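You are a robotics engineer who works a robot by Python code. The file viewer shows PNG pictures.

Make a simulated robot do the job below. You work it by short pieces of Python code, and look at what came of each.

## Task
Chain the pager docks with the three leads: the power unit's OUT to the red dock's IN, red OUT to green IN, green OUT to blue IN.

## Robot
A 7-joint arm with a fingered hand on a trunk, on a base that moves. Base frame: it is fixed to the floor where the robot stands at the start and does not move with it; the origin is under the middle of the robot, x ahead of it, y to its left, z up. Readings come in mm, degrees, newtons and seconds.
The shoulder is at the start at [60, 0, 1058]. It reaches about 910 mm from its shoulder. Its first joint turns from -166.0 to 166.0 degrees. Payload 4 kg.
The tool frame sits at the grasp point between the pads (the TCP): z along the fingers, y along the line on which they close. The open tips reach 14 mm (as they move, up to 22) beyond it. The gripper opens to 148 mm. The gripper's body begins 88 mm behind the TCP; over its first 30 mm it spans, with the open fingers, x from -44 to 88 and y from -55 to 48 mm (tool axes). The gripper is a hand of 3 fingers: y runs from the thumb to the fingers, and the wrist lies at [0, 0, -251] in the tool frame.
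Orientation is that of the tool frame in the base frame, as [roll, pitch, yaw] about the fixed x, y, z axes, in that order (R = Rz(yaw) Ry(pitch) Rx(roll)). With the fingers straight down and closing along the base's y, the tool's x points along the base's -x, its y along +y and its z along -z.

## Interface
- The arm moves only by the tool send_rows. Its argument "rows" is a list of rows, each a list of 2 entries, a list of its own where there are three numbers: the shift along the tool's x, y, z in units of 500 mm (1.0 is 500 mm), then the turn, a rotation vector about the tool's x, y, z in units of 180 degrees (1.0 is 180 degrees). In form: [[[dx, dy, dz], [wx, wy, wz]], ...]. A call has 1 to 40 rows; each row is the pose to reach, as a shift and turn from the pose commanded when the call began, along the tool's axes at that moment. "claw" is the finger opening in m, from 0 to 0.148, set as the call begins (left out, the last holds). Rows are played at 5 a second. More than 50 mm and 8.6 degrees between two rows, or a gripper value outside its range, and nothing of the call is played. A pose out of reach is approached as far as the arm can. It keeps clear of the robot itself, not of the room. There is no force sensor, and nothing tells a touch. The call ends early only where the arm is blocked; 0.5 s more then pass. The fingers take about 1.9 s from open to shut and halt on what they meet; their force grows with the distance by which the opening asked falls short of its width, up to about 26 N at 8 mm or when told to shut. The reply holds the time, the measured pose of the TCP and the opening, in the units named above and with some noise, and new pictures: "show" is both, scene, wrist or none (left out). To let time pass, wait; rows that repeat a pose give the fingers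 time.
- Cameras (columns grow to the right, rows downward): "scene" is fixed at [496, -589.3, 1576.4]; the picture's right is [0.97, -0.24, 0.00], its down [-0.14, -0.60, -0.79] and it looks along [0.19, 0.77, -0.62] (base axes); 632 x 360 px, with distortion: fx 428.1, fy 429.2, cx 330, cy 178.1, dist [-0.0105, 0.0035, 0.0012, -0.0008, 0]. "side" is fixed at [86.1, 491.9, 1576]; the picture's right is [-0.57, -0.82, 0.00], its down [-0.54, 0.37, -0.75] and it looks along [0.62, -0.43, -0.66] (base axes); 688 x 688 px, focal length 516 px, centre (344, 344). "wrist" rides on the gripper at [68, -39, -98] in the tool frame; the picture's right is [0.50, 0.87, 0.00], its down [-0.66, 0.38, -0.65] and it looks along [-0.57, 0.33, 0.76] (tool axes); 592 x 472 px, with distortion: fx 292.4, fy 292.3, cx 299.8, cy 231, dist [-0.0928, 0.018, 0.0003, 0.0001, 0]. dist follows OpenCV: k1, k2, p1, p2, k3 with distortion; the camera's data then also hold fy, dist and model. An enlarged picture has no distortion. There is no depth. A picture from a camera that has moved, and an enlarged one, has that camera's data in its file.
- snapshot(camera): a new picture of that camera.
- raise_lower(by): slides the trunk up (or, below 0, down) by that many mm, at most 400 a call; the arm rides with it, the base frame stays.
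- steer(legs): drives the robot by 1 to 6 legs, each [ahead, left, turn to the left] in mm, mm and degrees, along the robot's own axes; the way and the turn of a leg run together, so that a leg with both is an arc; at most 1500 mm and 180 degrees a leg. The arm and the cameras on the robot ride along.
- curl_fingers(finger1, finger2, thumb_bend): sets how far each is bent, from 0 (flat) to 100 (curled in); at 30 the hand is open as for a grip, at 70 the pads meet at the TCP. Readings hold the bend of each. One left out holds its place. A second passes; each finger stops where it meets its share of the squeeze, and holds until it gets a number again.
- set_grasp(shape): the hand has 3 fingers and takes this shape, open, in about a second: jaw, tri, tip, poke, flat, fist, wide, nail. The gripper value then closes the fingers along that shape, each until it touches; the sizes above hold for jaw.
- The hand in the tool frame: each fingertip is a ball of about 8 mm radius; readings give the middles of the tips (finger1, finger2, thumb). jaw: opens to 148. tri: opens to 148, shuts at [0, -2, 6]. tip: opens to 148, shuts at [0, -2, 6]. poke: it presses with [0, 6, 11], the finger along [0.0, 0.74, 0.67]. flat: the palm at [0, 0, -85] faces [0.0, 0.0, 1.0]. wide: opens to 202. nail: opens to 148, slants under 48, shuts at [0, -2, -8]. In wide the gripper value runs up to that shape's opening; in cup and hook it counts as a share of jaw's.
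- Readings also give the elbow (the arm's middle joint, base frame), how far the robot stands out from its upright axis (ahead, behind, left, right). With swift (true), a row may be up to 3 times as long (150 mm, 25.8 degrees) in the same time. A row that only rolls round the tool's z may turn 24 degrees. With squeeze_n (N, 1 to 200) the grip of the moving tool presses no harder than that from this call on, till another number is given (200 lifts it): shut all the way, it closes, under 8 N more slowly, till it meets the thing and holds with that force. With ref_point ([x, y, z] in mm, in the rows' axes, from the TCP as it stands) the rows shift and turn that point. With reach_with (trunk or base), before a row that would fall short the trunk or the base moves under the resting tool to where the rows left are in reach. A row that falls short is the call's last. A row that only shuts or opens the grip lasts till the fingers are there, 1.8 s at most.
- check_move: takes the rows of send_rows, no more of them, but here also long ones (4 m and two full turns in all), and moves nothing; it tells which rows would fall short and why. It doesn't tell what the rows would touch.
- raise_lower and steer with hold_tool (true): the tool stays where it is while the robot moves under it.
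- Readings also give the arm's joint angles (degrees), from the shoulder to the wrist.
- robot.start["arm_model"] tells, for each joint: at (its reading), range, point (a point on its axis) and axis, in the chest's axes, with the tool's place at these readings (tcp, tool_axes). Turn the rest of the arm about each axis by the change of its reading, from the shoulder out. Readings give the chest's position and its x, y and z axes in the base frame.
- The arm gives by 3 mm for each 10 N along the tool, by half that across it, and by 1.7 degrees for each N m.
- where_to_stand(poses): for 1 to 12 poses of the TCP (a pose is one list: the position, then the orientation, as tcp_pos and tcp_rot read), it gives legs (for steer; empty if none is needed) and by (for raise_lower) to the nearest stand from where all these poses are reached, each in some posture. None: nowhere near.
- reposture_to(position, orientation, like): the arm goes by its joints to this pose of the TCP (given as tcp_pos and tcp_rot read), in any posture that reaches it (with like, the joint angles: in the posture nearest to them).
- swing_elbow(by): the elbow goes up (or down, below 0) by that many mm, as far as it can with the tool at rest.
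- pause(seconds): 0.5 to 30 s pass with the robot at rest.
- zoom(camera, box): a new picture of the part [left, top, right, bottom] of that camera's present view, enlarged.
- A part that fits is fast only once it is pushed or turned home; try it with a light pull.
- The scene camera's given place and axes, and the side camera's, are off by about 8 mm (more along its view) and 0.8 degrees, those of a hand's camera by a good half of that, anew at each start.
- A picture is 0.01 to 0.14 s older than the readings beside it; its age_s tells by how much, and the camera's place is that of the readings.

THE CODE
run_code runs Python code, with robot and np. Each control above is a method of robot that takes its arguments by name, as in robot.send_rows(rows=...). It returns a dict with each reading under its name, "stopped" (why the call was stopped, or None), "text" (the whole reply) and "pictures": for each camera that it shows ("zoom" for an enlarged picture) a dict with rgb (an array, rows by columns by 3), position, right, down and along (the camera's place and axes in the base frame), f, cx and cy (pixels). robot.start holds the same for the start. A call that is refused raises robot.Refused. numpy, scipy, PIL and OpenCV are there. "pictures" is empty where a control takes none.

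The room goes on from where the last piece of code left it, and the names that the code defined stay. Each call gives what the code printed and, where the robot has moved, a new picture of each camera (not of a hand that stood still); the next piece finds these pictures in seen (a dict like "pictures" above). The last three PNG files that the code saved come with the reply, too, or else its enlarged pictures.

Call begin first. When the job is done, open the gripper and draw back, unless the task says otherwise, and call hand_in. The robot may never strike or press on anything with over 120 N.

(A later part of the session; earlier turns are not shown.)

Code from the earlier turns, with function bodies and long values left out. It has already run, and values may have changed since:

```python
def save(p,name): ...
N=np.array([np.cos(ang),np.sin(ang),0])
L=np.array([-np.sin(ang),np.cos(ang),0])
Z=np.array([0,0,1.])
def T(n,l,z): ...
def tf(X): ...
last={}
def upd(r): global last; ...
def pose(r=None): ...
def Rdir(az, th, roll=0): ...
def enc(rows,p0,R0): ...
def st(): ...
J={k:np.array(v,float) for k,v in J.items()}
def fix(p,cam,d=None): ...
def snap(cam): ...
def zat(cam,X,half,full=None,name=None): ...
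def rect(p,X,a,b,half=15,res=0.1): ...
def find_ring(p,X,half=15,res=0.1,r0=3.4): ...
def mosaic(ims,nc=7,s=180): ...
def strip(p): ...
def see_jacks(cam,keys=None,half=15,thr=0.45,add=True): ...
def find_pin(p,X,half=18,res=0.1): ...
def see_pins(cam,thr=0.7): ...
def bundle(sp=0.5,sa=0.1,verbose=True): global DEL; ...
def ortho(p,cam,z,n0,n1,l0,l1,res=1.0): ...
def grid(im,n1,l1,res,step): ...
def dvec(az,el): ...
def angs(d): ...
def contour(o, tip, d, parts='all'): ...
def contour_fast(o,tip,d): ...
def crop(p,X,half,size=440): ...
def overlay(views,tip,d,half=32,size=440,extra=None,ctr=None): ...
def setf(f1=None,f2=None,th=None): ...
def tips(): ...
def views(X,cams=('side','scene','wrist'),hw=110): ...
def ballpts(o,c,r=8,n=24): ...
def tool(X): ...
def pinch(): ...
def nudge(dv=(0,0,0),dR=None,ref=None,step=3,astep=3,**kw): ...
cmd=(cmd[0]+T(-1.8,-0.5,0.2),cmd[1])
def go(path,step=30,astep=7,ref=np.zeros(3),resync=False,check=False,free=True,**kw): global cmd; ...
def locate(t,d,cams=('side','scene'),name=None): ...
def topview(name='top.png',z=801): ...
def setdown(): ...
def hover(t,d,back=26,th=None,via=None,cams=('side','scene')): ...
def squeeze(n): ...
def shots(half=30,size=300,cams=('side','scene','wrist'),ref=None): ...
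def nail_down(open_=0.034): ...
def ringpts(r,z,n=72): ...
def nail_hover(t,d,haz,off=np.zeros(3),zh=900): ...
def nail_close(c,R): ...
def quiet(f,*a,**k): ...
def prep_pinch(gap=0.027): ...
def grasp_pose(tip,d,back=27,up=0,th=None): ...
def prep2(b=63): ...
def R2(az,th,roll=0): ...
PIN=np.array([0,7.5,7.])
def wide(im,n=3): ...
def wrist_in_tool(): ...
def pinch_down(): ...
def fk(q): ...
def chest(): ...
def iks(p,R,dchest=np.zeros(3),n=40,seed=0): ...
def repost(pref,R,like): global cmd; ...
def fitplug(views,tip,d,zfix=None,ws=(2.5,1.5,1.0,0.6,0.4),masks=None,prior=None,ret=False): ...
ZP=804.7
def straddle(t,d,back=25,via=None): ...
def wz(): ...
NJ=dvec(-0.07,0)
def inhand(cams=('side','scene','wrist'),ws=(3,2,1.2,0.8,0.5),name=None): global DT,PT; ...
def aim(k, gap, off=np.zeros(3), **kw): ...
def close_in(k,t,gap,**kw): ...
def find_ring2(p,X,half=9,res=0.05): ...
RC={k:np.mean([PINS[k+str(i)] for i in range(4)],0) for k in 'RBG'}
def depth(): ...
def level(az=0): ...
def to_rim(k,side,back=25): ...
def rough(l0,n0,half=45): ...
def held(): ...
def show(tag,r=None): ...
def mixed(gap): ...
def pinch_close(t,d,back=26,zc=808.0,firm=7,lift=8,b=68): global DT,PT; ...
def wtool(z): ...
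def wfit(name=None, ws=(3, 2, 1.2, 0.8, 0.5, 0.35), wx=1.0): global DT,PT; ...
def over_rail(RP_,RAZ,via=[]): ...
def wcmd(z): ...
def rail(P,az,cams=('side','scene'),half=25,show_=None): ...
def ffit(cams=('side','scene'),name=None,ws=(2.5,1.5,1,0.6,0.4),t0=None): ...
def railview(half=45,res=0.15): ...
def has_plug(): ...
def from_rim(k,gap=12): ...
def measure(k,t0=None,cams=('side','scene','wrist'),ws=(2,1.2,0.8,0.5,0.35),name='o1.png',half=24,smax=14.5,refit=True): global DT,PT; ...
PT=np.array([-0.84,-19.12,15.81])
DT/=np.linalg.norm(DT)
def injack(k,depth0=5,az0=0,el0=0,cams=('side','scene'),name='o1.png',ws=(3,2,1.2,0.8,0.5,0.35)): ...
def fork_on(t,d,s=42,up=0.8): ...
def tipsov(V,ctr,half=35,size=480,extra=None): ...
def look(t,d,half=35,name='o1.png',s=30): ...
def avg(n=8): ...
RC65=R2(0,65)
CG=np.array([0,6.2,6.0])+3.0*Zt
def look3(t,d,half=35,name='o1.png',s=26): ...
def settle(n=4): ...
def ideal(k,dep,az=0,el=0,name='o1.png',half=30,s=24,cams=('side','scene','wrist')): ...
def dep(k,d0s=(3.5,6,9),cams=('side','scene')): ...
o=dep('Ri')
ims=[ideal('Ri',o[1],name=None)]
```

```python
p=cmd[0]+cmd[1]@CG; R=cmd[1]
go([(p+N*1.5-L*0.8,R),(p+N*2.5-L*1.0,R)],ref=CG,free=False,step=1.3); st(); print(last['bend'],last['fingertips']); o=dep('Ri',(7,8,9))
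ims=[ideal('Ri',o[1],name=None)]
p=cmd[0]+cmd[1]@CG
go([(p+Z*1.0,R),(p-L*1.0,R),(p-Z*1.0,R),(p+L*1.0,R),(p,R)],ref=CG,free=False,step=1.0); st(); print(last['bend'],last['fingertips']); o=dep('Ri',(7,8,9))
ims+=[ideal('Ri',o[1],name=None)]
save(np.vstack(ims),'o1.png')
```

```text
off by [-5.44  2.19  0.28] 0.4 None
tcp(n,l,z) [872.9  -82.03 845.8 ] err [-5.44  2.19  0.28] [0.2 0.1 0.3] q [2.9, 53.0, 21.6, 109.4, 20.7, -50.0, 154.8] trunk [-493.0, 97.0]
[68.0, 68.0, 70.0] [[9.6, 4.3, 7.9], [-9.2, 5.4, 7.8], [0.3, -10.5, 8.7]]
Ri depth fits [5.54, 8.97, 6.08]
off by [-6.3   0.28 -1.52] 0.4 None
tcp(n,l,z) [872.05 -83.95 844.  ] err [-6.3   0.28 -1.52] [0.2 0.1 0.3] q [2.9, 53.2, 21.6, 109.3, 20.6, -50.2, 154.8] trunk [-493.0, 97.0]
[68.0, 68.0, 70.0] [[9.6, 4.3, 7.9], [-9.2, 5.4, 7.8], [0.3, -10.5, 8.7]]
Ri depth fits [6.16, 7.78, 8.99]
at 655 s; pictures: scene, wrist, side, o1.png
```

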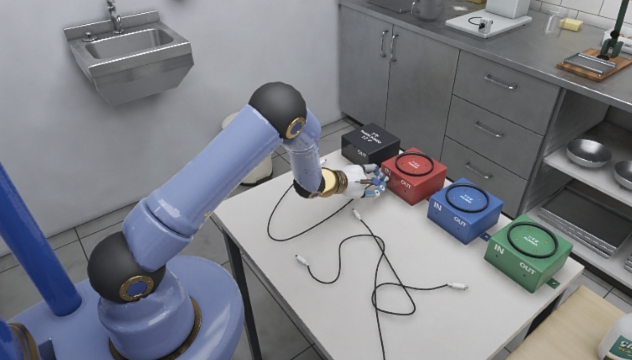

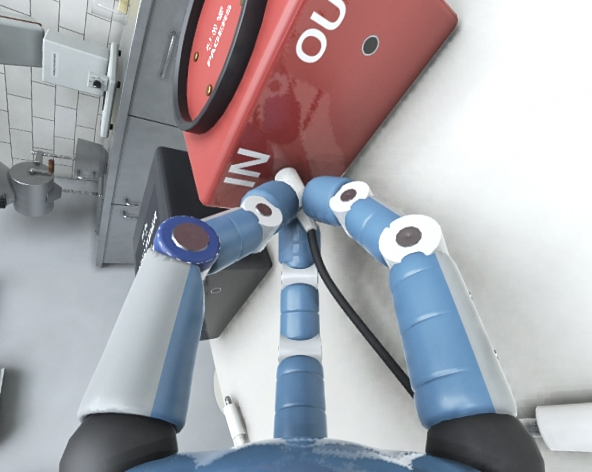

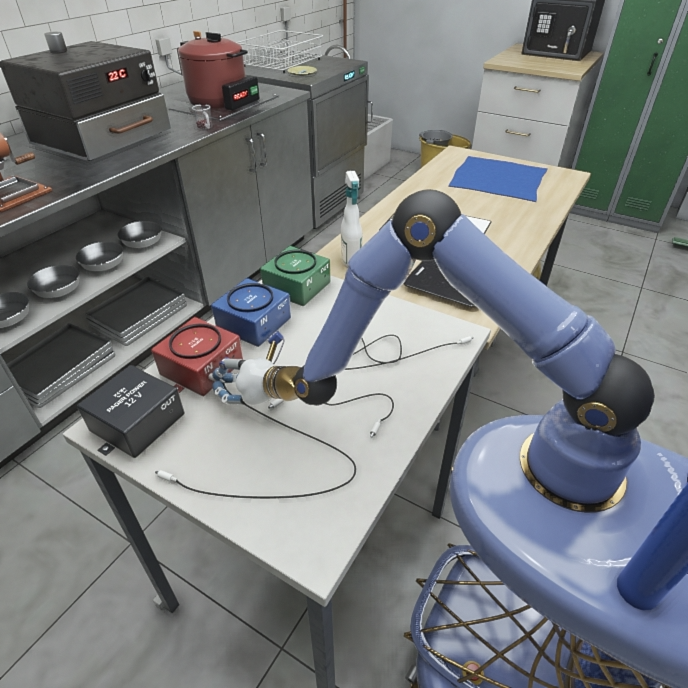

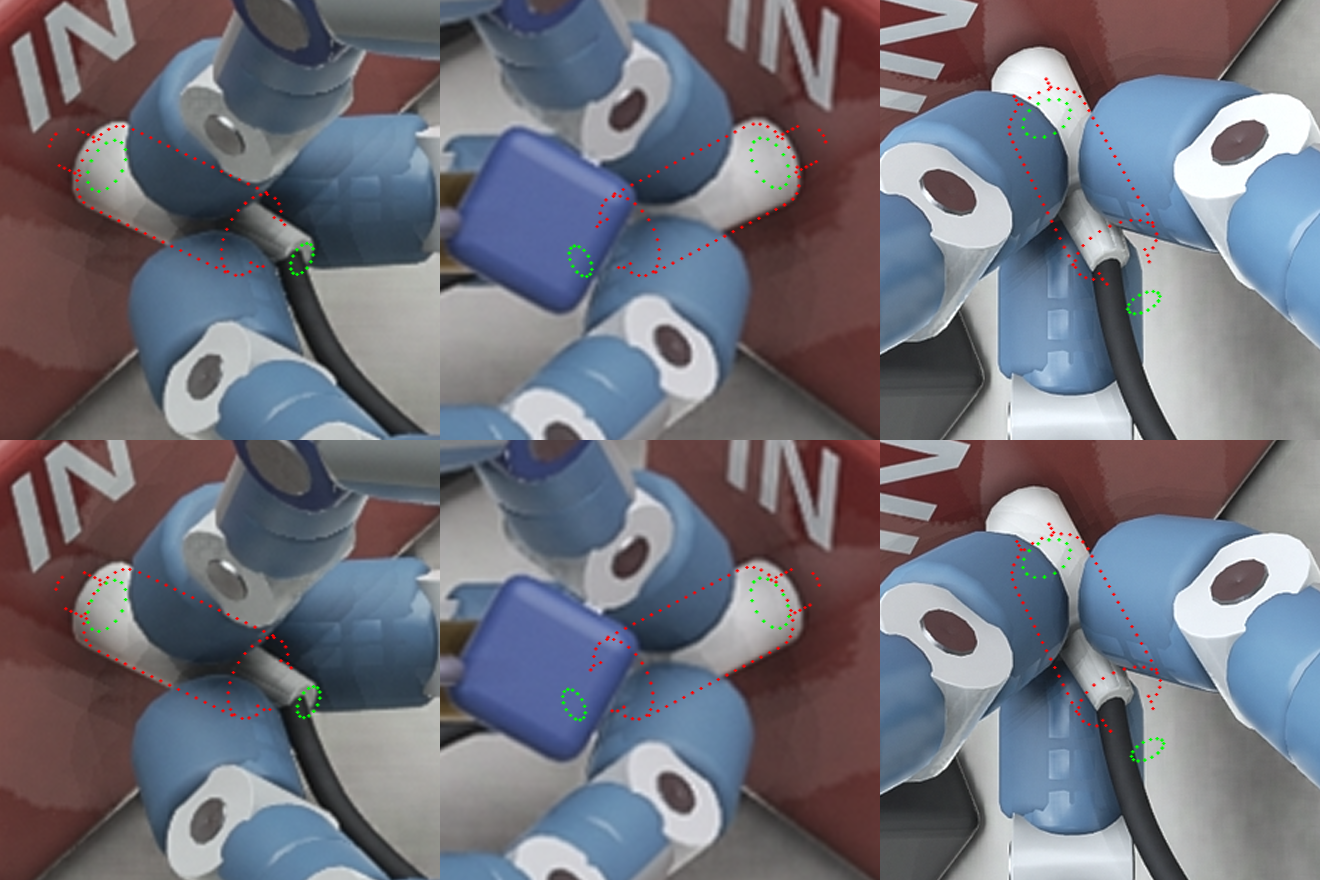

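```python
nudge(-N*6.0,ref=CG,free=False,step=2); st()
setf(61,61,60); settle()
p=cmd[0]+cmd[1]@CG
go([(p+Z*15-N*3,RC65),(p+Z*45-N*40,RC65),(p+Z*70-N*70,RC65)],ref=CG,step=10); st()
t,d,im=injack('Ri',9.2,0,0,name=None)
z=zat('wrist',J['Ri']-NJ*15,70)
save(np.hstack([im,crop(z,J['Ri']-NJ*15,26,440)['rgb']]),'o1.png')
```

```text
tcp(n,l,z) [871.79 -84.28 845.  ] err [-0.55 -0.05 -0.52] [0.1 0.  0.1] q [3.1, 53.0, 21.7, 109.9, 20.3, -50.8, 155.0] trunk [-493.0, 97.0]
bend [61.0, 61.0, 59.0] tips [[20.7, 12.3, 6.4], [-20.6, 11.6, 7.4], [-0.2, -26.8, 5.7]]
bend [61.0, 61.0, 60.0] [[20.7, 12.3, 6.4], [-20.6, 11.6, 7.4], [-0.2, -26.8, 5.7]]
tcp(n,l,z) [801.49 -83.84 914.7 ] err [-0.64  0.29 -0.62] [ 0.07 -0.14  0.07] q [5.0, 37.2, 25.7, 127.0, 25.3, -52.7, 156.1] trunk [-493.0, 97.0]
Ri depth 9.18 az,el [ 0.6 -1.7] axis at the face [0.   0.05 0.1 ]
at 661 s; pictures: scene, wrist, side, o1.png
```

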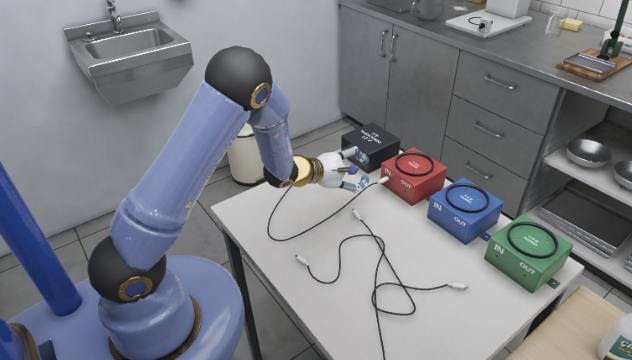

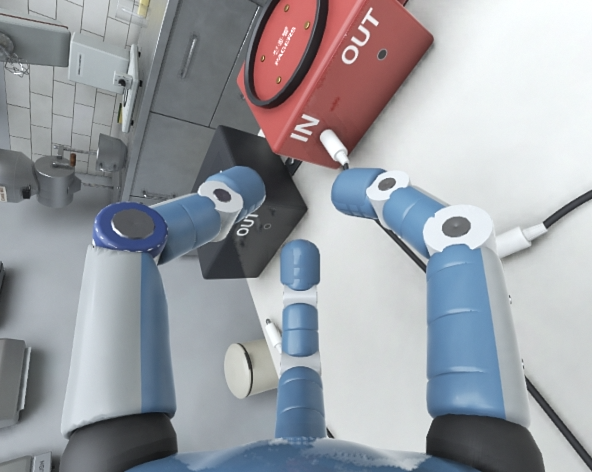

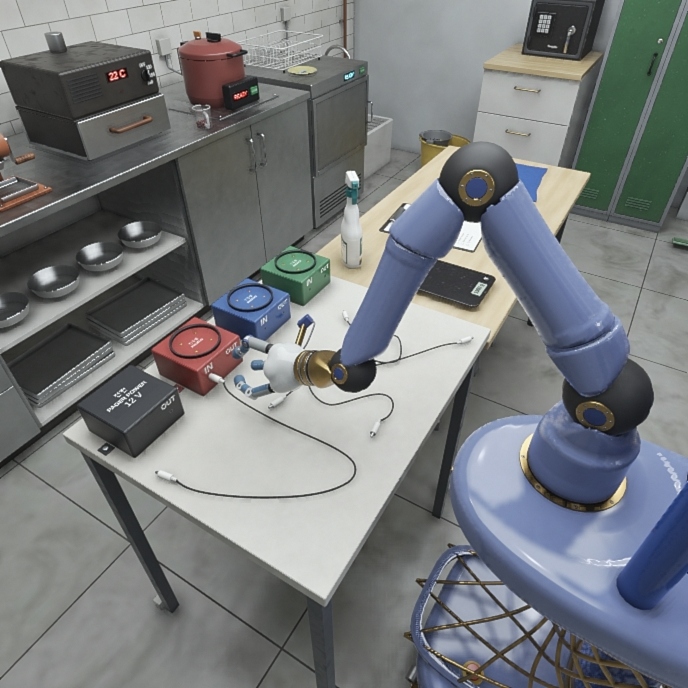

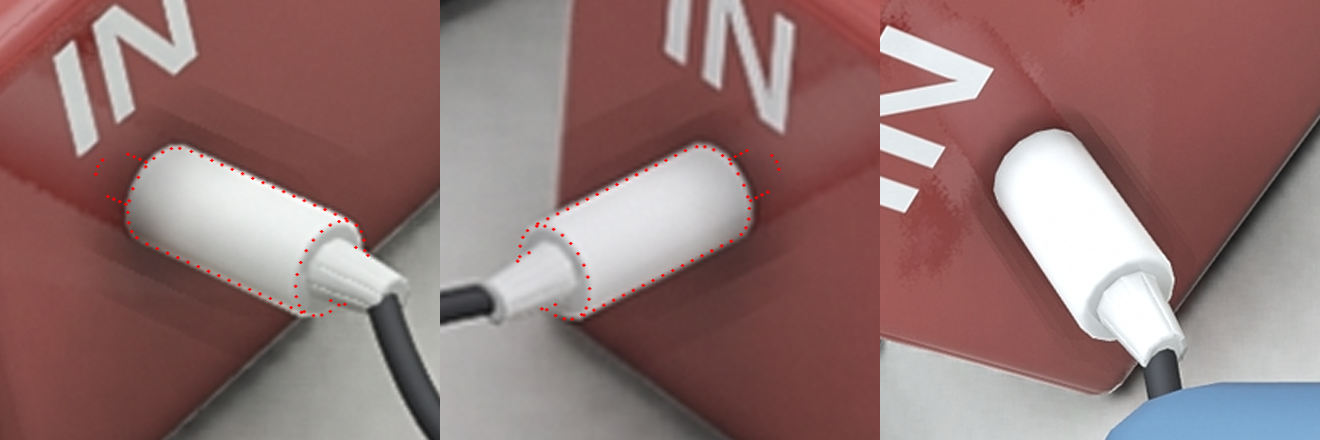

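```python
go([(T(790,-60,960),R2(0,55))],ref=PIN,step=20); st()
prep2()
rough(115,845)
topview()
```

```text
tcp(n,l,z) [789.6 -57.2 969. ] err [ 0.77  2.1  -0.87] [-0.14  0.07 -0.07] q [-0.5, 23.3, 23.6, 122.7, 51.7, -30.3, 137.4] trunk [-493.0, 97.0]
bend [63.0, 63.0, 100.0] tips [[17.9, 9.7, 5.1], [-19.3, 10.0, 6.1], [0.0, 28.2, -38.6]]
at 670 s; pictures: scene, wrist, side, o2.png, top.png
```

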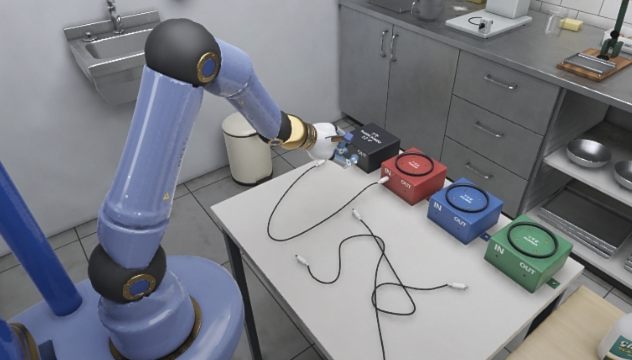

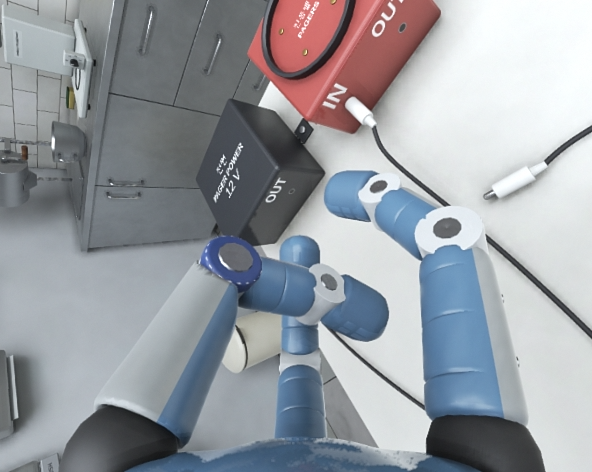

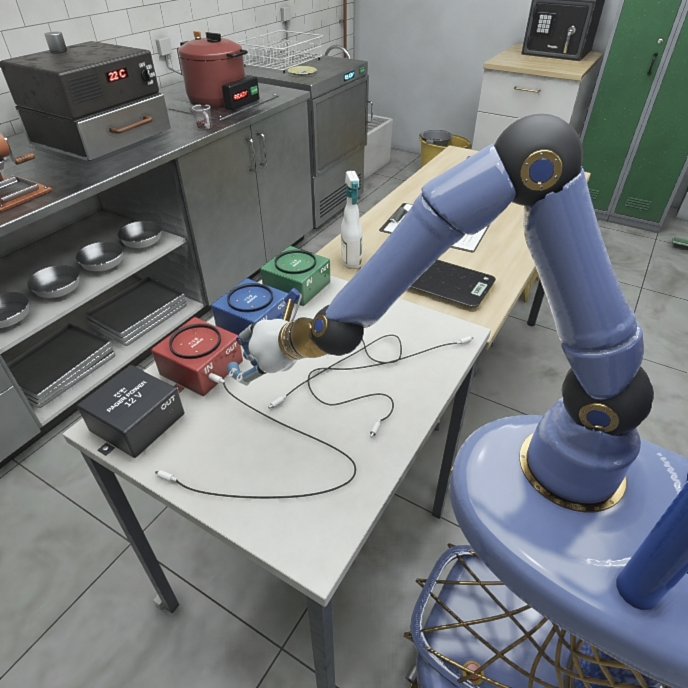

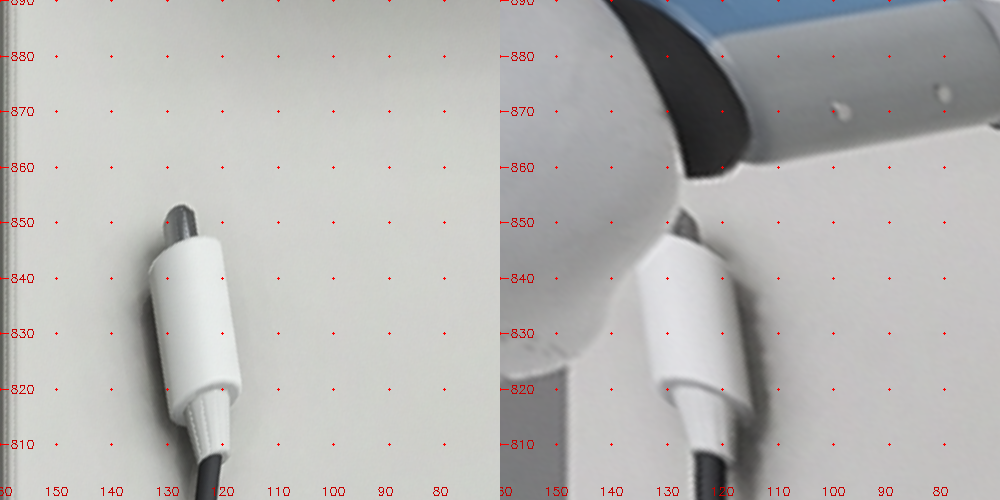

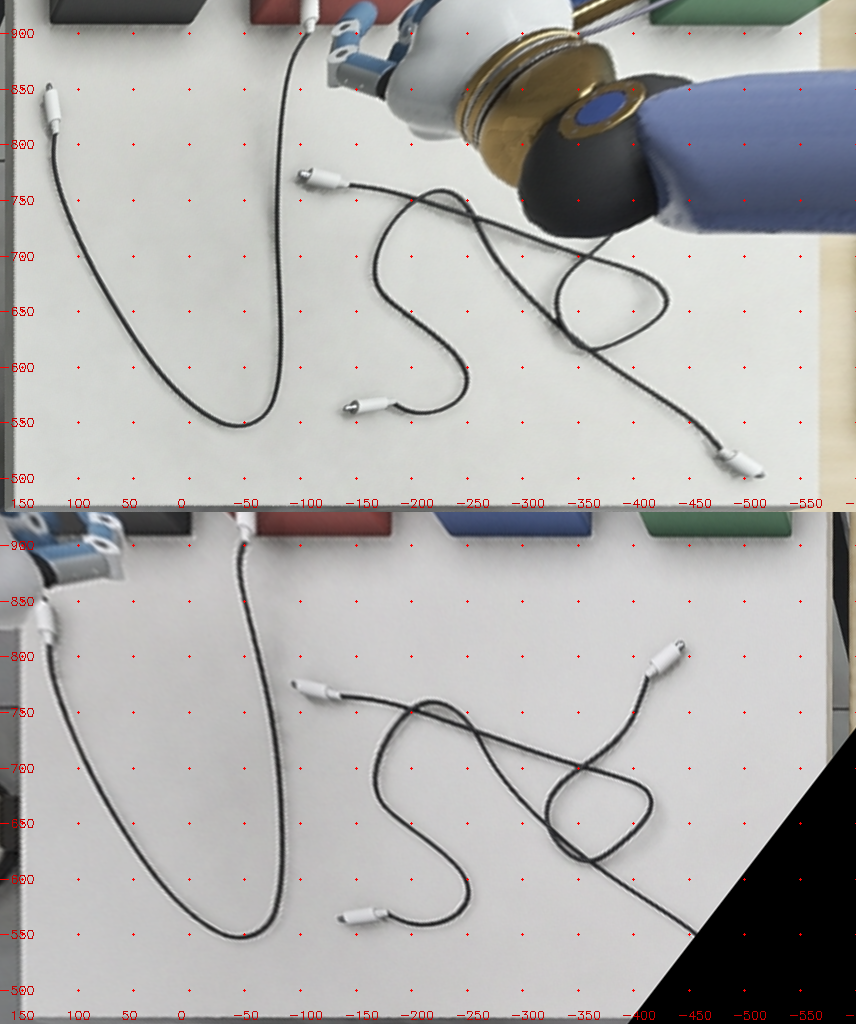

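```python
t,d,im=locate(T(852,128,ZP),dvec(7.5,0),cams=('side',))
p,R=grasp_pose(t,d,back=26,up=0)
s=go([(p+Z*120-d*20,R),(p+Z*30,R),(p+Z*3,R)],ref=PIN,check=True); print(s)
if 'every row' in s:
    t2,d2,im2=straddle(t,d,back=26,via=[(p+Z*120-d*20,R)])
    t3,d3,im3=locate(t,d,cams=('side','scene'))
    save(np.hstack([im,im2,im3]),'o1.png')
```

```text
plug [852.01 128.24 804.7 ] [8.7 0. ]
every row is in reach
fingertips at the last pose, as now bent (base frame): [[712.0, 433.0, 808.0], [692.0, 464.0, 808.0], [667.0, 425.0, 828.0]]
tcp(n,l,z) [827.38 122.57 830.4 ] err [ 0.17 -1.42  0.38] [ 0.11  0.23 -0.13] q [-20.4, 52.3, 20.1, 89.7, 83.1, -27.8, 105.0] trunk [-493.0, 97.0]
plug [853.04 128.69 804.7 ] [7.9 0. ]
commanded frame [852.92 129.69 804.7 ]
plug [852.13 128.25 804.7 ] [8.9 0. ]
at 675 s; pictures: scene, wrist, side, o1.png
```

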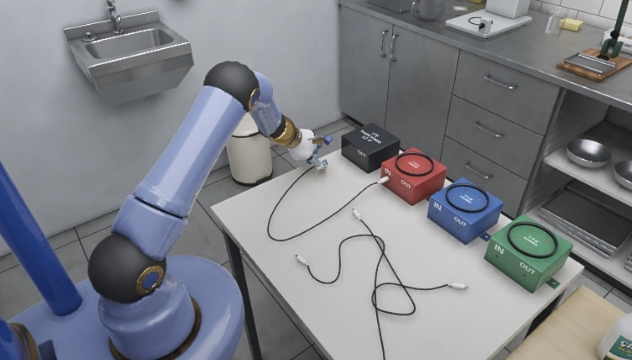

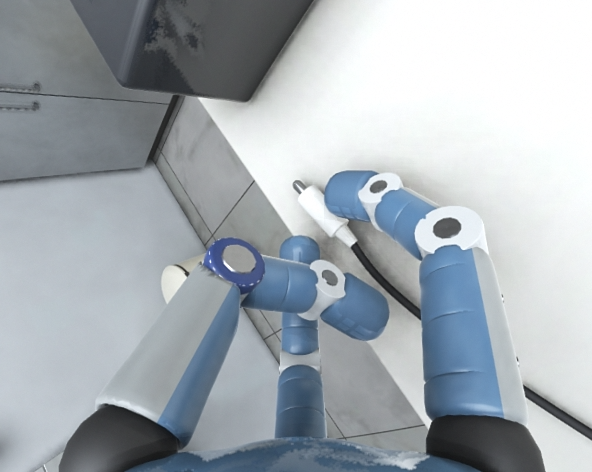

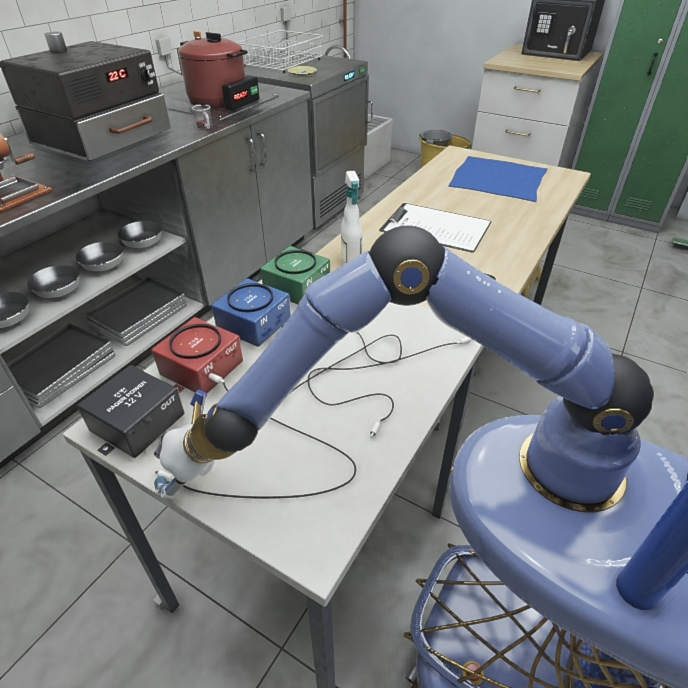

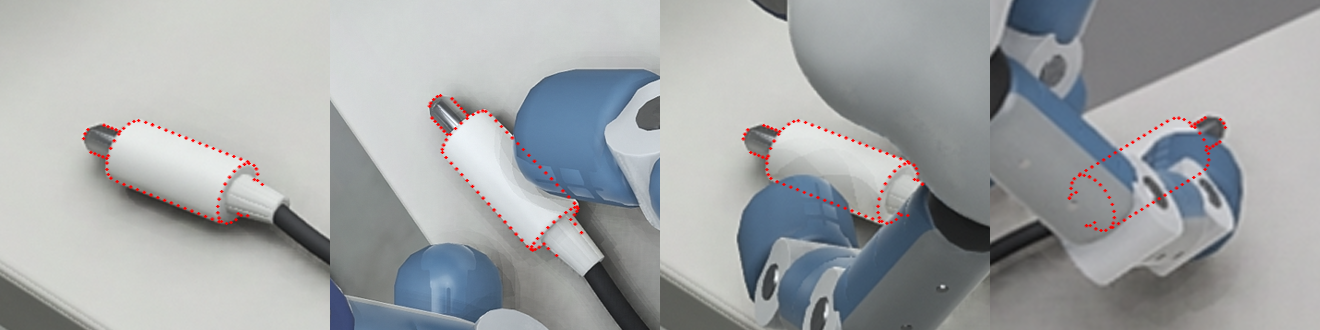

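```python
tg=(t+t2)/2; dg=dvec(8.5,0)
pinch_close(tg,dg,back=24)
save(shots(34,330),'o1.png')
```

```text
tcp(n,l,z) [829.15 126.05 819.9 ] err [-0.46  0.5   1.68] [0.17 0.23 0.  ] q [-20.9, 54.0, 19.7, 88.7, 81.6, -27.7, 106.5] trunk [-493.0, 97.0]
bend [66.0, 66.0, 100.0] tips [[14.3, 9.7, 5.7], [-13.0, 8.2, 5.5], [0.3, 28.8, -37.9]]
bend [66.0, 67.0, 100.0] tips [[12.9, 6.1, 7.2], [-11.3, 6.7, 7.9], [0.3, 28.2, -38.7]]
[828.76 125.17 808.48]
bend [67.0, 67.0, 100.0] tips [[11.8, 5.1, 6.6], [-11.7, 7.9, 7.9], [0.4, 28.1, -40.2]]
wrist fit: in tool [ -2.86 -10.38  28.21] [-0.14 -0.71  0.69] az,el [16.7 -2.3]
pinch 26.9 mm behind the tip, 3.3 mm above the axis; tips apart 23.5
at 683 s; pictures: scene, wrist, side, o3.png, o1.png
```

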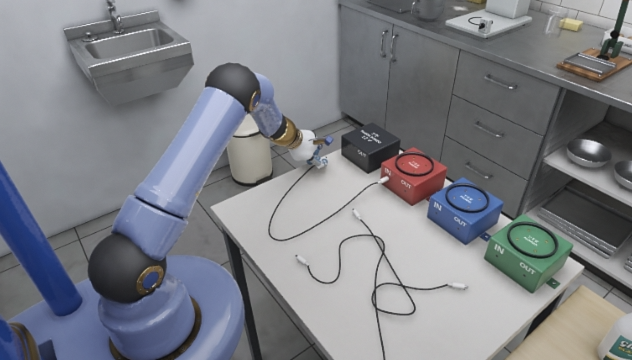

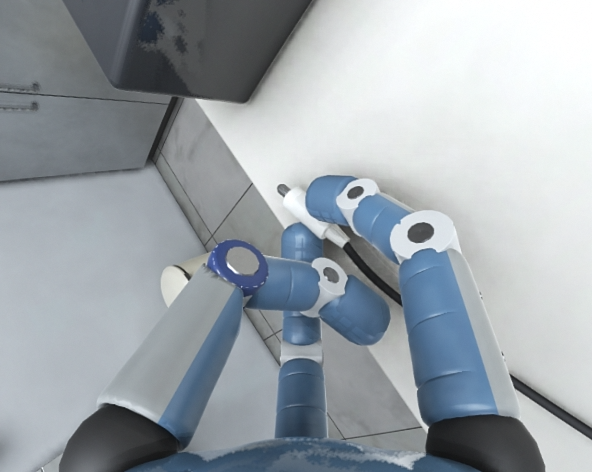

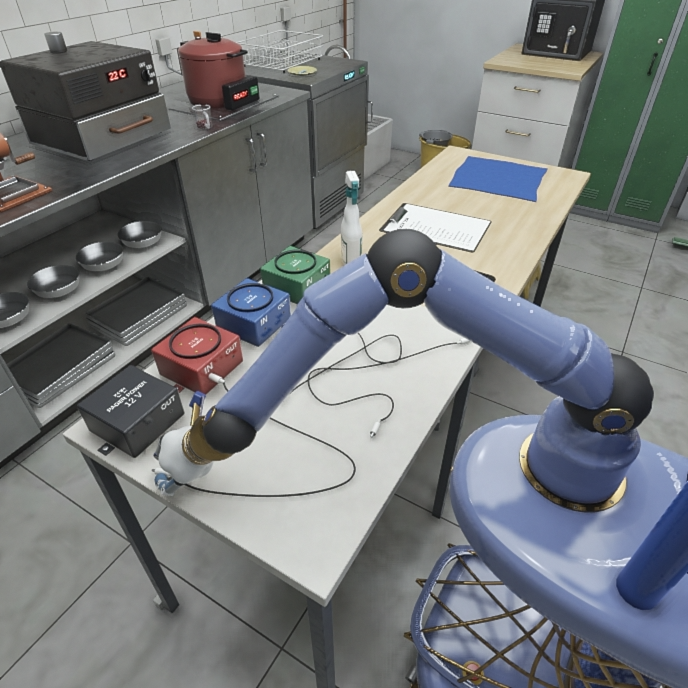

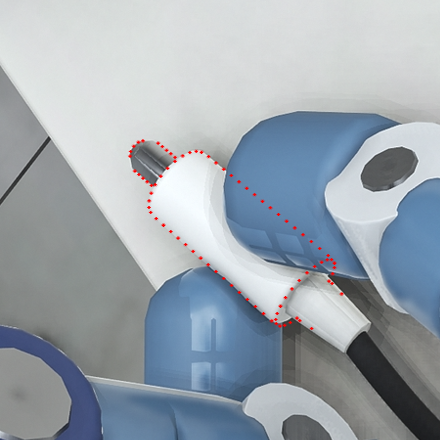

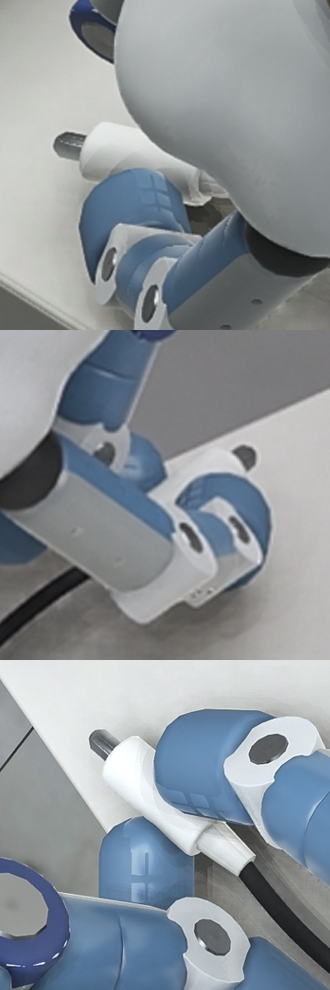

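```python
p=cmd[0]+cmd[1]@PIN
go([(p+Z*4-L*20,cmd[1]),(T(830,35,825),R2(-3,42))],ref=PIN,step=7,astep=2); upd(robot.pause(seconds=0.5)); st()
im0=wfit(); depth()
PTw,DTw=PT.copy(),DT.copy()
t,d=inhand(name='o1.png'); depth()
```

```text
tcp(n,l,z) [831.77  33.59 834.7 ] err [ 0.66 -1.02 -0.42] [ 0.03 -0.   -0.  ] q [-15.9, 48.2, 17.6, 96.8, 80.7, -30.2, 115.0] trunk [-493.0, 97.0]
wrist fit: in tool [ -2.9  -10.22  28.44] [-0.14 -0.71  0.69] az,el [ 5.  -2.1]
pinch 26.9 mm behind the tip, 3.5 mm above the axis; tips apart 23.5
tip [857.61  35.58 818.7 ] [ 4.  -0.5] in tool [-3.34 -8.39 29.09] [-0.12 -0.73  0.67]
pinch 26.0 mm behind the tip, 6.0 mm above the axis; tips apart 23.5
at 686 s; pictures: scene, wrist, side, o1.png
```

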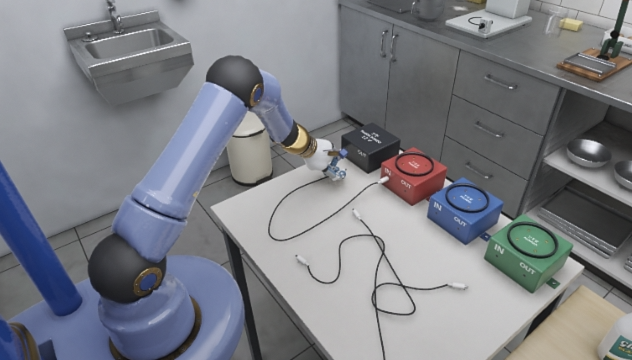

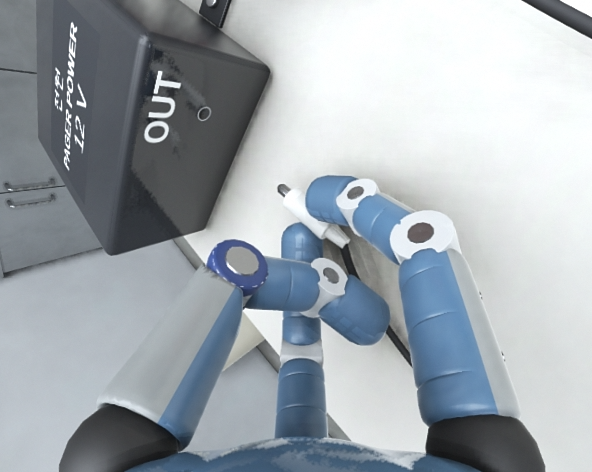

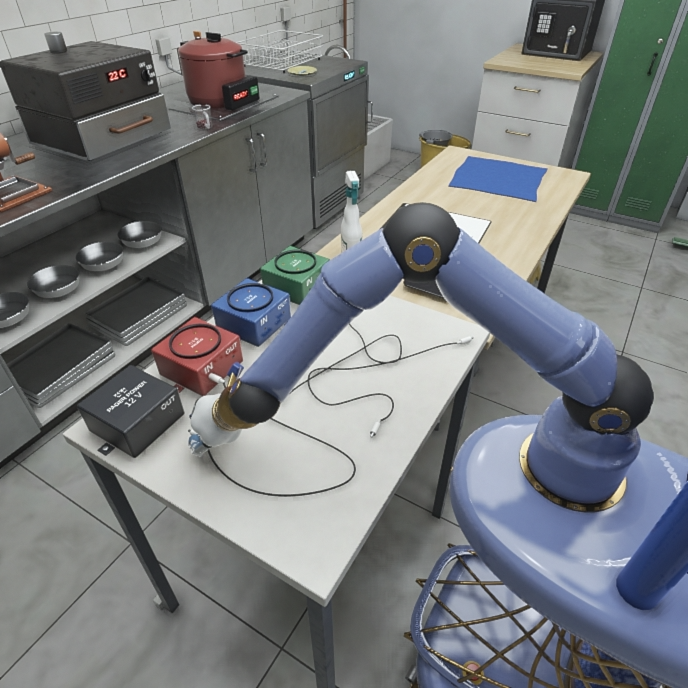

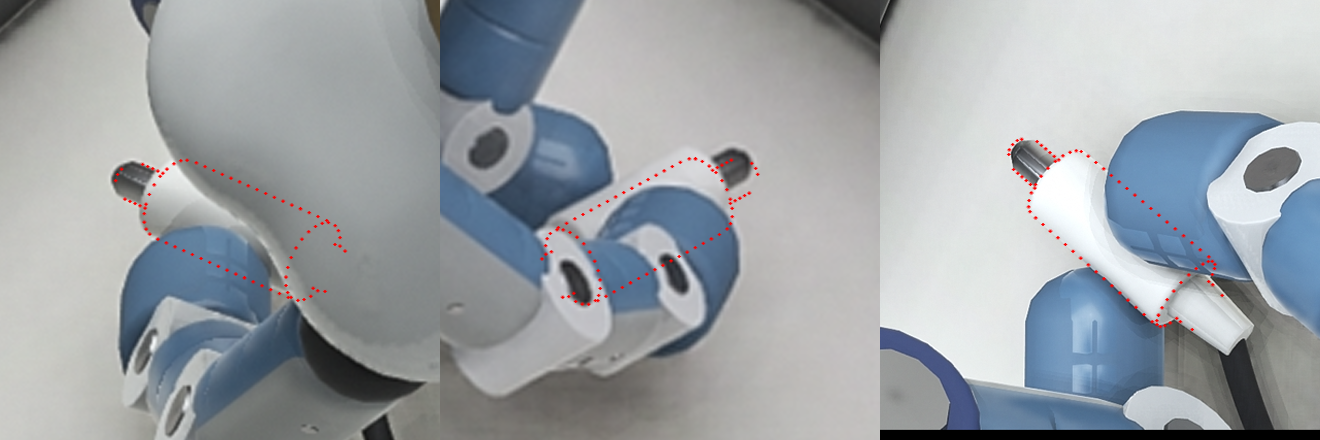

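```python
PT,DT=PTw.copy(),DTw.copy()
tr=to_rim('R',+1,back=25)
wfit(); depth()
print('expected tip',tf(cmd[0]+cmd[1]@PT),'pin',tf(cmd[0]+cmd[1]@PIN),'rim centre line',tf(RC['R']+L*50.5))
t,d,im=ffit(name='o1.png')
save(shots(34,330),'o2.png')
```

```text
every row is in reach
fingertips at the last pose, as now bent (base frame): [[917.0, 322.0, 898.0], [909.0, 343.0, 895.0], [867.0, 320.0, 915.0]]
tcp(n,l,z) [969.68 -67.   904.5 ] err [ 0.18  0.29 -0.41] [ 0.03  0.09 -0.06] q [-2.0, 55.4, 23.6, 69.2, 107.6, -31.3, 72.5] trunk [-493.0, 97.0]
wrist fit: in tool [-2.57 -9.97 28.43] [-0.14 -0.7   0.7 ] az,el [-0.3 -0.8]
pinch 26.7 mm behind the tip, 3.4 mm above the axis; tips apart 23.5
expected tip [996.55 -68.47 891.44] pin [969.   -67.18 894.66] rim centre line [971.46 -67.86 875.05]
fixed fit [995.45 -68.49 891.44] [-0.5 -0.8] minus expected [-1.1  -0.02  0.  ]
at 695 s; pictures: scene, wrist, side, o1.png, o2.png
```

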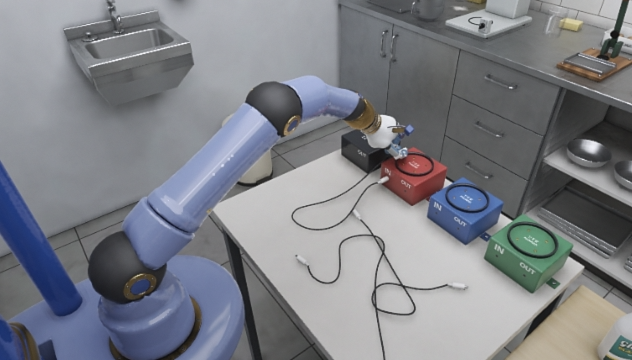

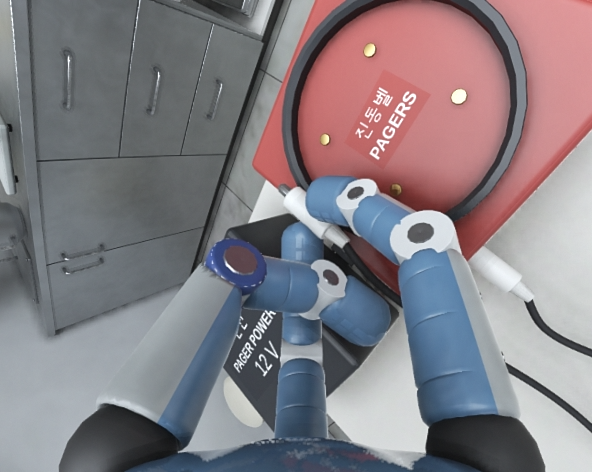

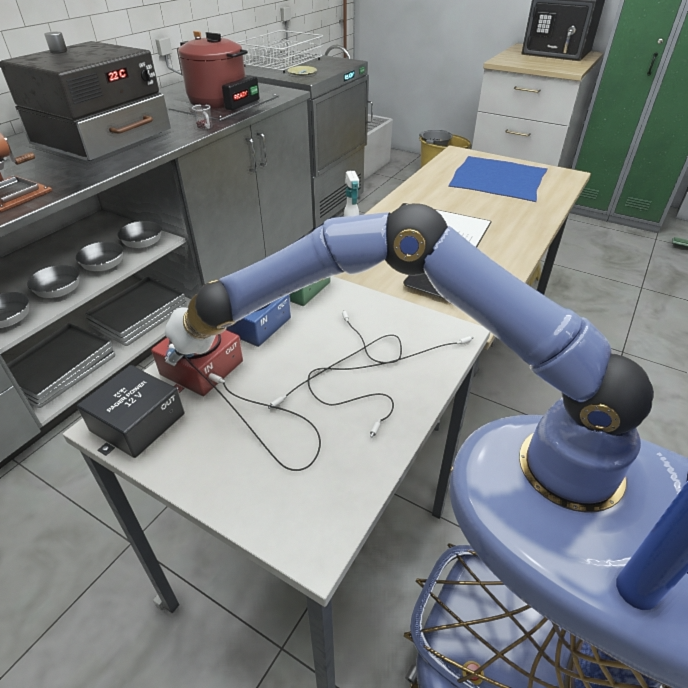

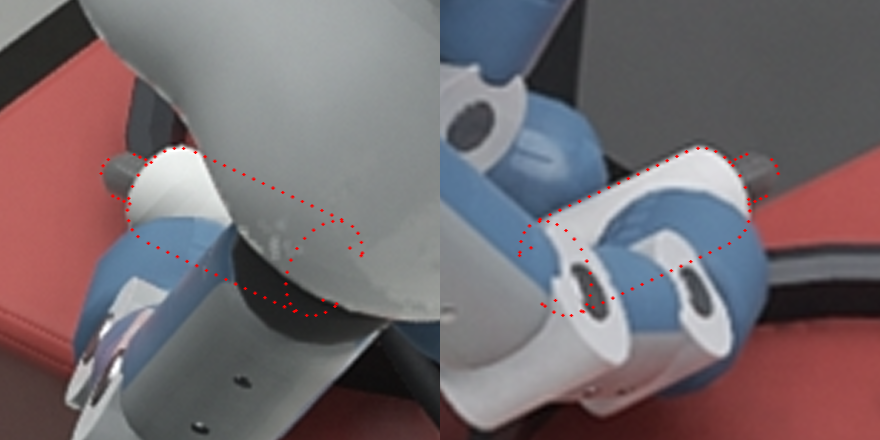

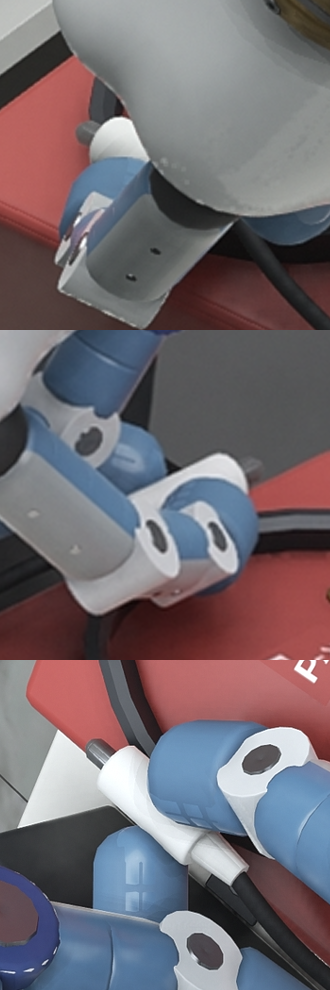

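```python
nudge(Z*(887.2-(cmd[0]+cmd[1]@PIN)[2])+L*0.3,step=1.5,free=False); upd(robot.pause(seconds=0.5)); st(); print(last['bend'],last['fingertips'])
PT=PT+np.array([0,-2.2,-2.4]); a=wfit(); depth()
t,d,im=ffit()
save(np.hstack([im,a]),'o1.png')
```

```text
tcp(n,l,z) [968.76 -66.37 900.4 ] err [-0.74  0.62  2.95] [ 0.23  0.06 -0.06] q [-2.3, 55.8, 23.0, 69.4, 106.8, -30.7, 73.6] trunk [-493.0, 97.0]
[68.0, 67.0, 100.0] [[12.3, 2.9, 6.7], [-9.9, 5.9, 5.7], [0.1, 28.5, -41.7]]
wrist fit: in tool [ -2.42 -11.88  26.24] [-0.15 -0.69  0.71] az,el [ 0.6 -1.6]
pinch 26.0 mm behind the tip, 2.3 mm above the axis; tips apart 22.2
fixed fit [995.37 -67.82 888.32] [ 0.7 -1.3] minus expected [-1.01  0.48  1.44]
at 697 s; pictures: scene, wrist, side, o1.png
```

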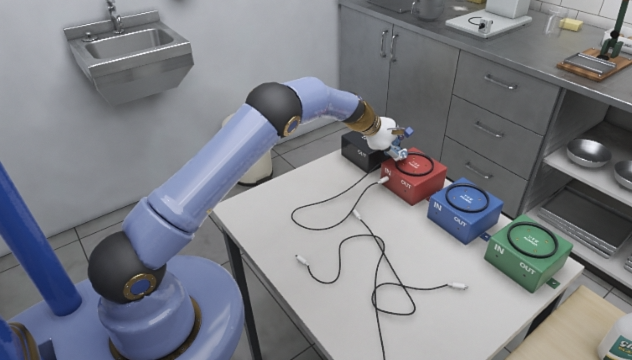

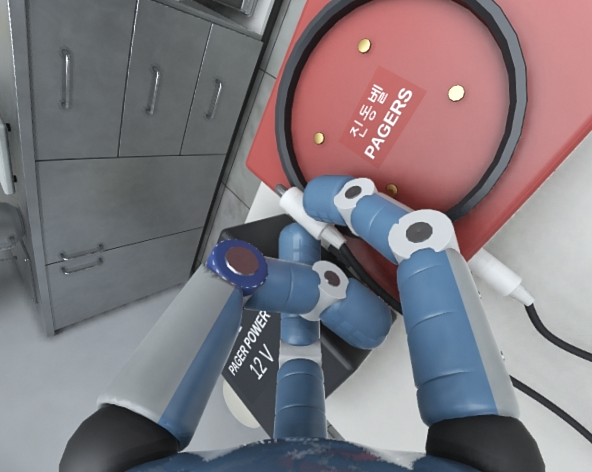

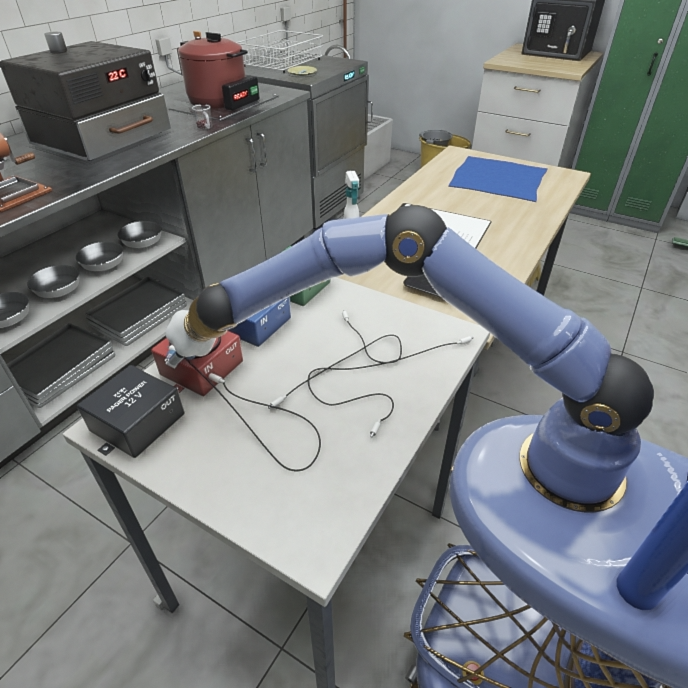

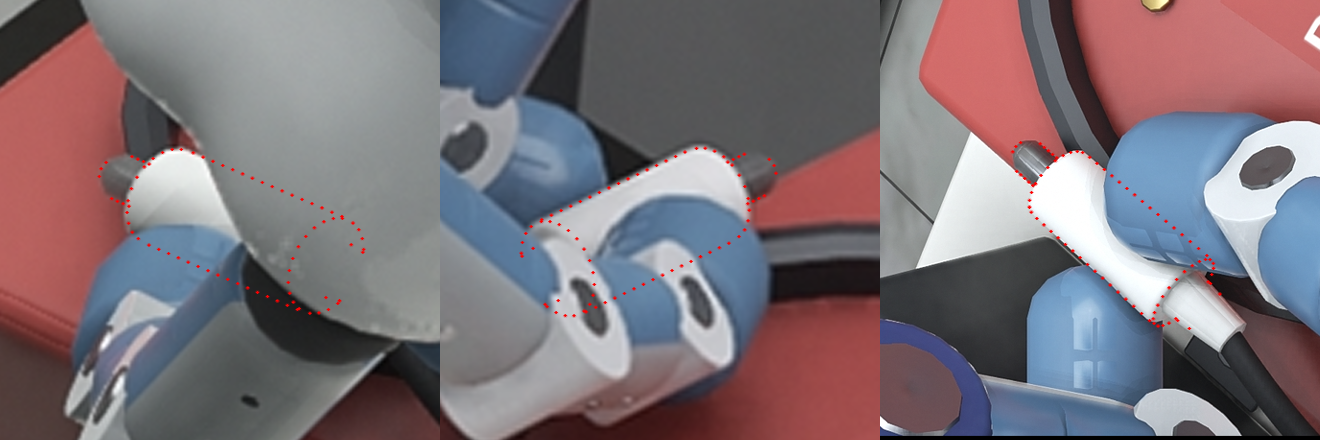

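```python
setf(66.2,66.2); st(); a=wfit(); depth()
t,d,im=ffit()
print('tips',[tf(cmd[0]+cmd[1]@np.array(x)) for x in last['fingertips'][:2]])
save(np.hstack([im,a]),'o1.png')
```

```text
bend [66.0, 66.0, 100.0] tips [[14.1, 6.3, 6.2], [-13.0, 7.6, 5.9], [-0.6, 25.2, -43.1]]
tcp(n,l,z) [969.28 -66.93 898.  ] err [-0.23  0.06  0.55] [ 0.03  0.09 -0.06] q [-2.3, 55.9, 23.0, 69.4, 106.8, -30.7, 73.6] trunk [-493.0, 97.0]
wrist fit: in tool [ -2.12 -12.62  25.01] [-0.12 -0.7   0.71] az,el [-1.4 -1.4]
pinch 27.4 mm behind the tip, -0.6 mm above the axis; tips apart 27.1
fixed fit [995.21 -68.67 888.19] [-1.5 -1. ] minus expected [-0.8  -0.11 -0.08]
tips [array([967.33, -80.89, 888.56]), array([969.99, -53.89, 887.96])]
at 698 s; pictures: scene, wrist, side, o1.png
```

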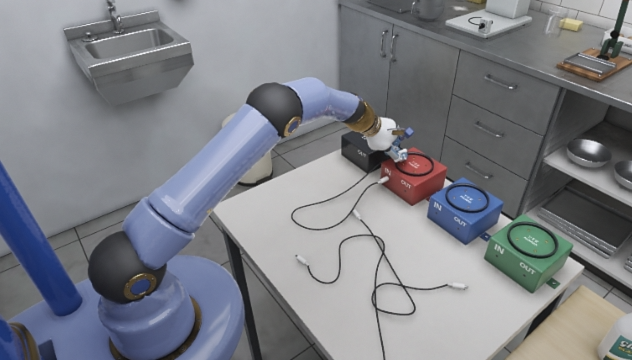

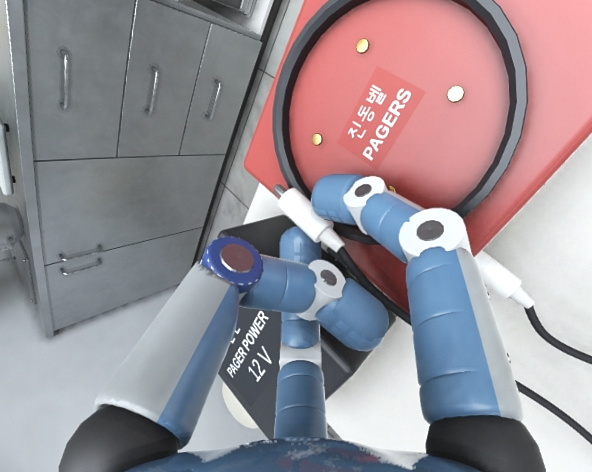

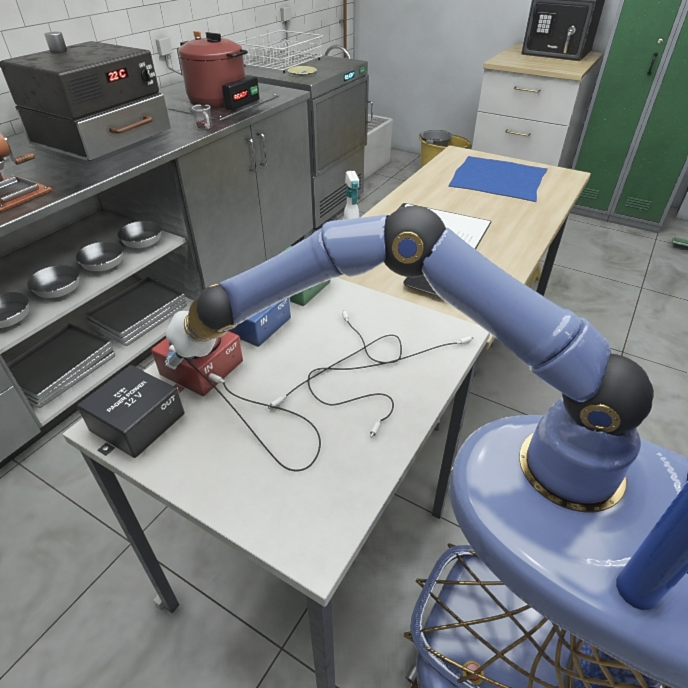

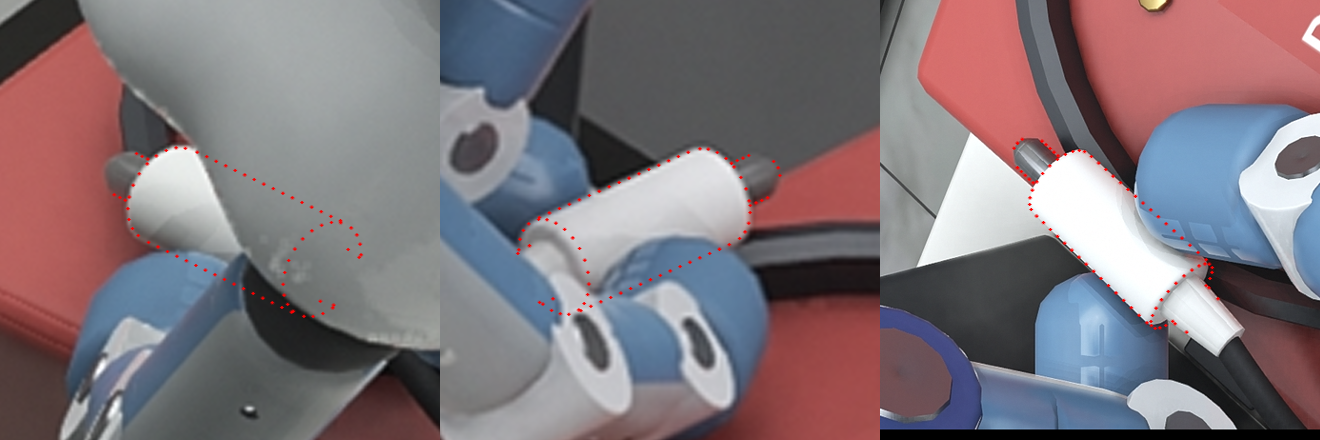

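```python
setf(68,68); squeeze(12); setf(68.5,68.5); a0=wfit(); depth()
nudge(Z*7,step=2.5,free=False); upd(robot.pause(seconds=0.5)); st(); print(last['fingertips']); a=wfit(); depth()
t,d,im=ffit()
save(np.hstack([im,a]),'o1.png')
```

```text
bend [65.0, 68.0, 100.0] tips [[13.2, 9.2, 8.2], [-11.5, 5.3, 6.1], [0.1, 27.0, -41.2]]
bend [67.0, 67.0, 100.0] tips [[11.8, 5.2, 6.1], [-11.7, 4.8, 7.1], [-0.4, 27.6, -38.8]]
wrist fit: in tool [  0.45 -14.74  25.82] [-0.   -0.7   0.71] az,el [-8.  -1.3]
pinch 27.5 mm behind the tip, -0.5 mm above the axis; tips apart 23.5
tcp(n,l,z) [971.   -67.48 905.2 ] err [ 1.5  -0.49  0.75] [ 0.03  0.09 -0.06] q [-2.1, 55.5, 23.6, 69.1, 107.5, -31.3, 72.5] trunk [-493.0, 97.0]
[[11.8, 5.2, 6.1], [-11.7, 4.8, 7.1], [0.0, 29.5, -38.5]]
wrist fit: in tool [  0.77 -14.66  25.67] [ 0.01 -0.7   0.71] az,el [-8.4 -1.3]
pinch 27.4 mm behind the tip, -0.6 mm above the axis; tips apart 23.5
fixed fit [996.93 -71.54 896.13] [-9.7  0.3] minus expected [-0.58  0.15 -0.08]
at 702 s; pictures: scene, wrist, side, o1.png
```

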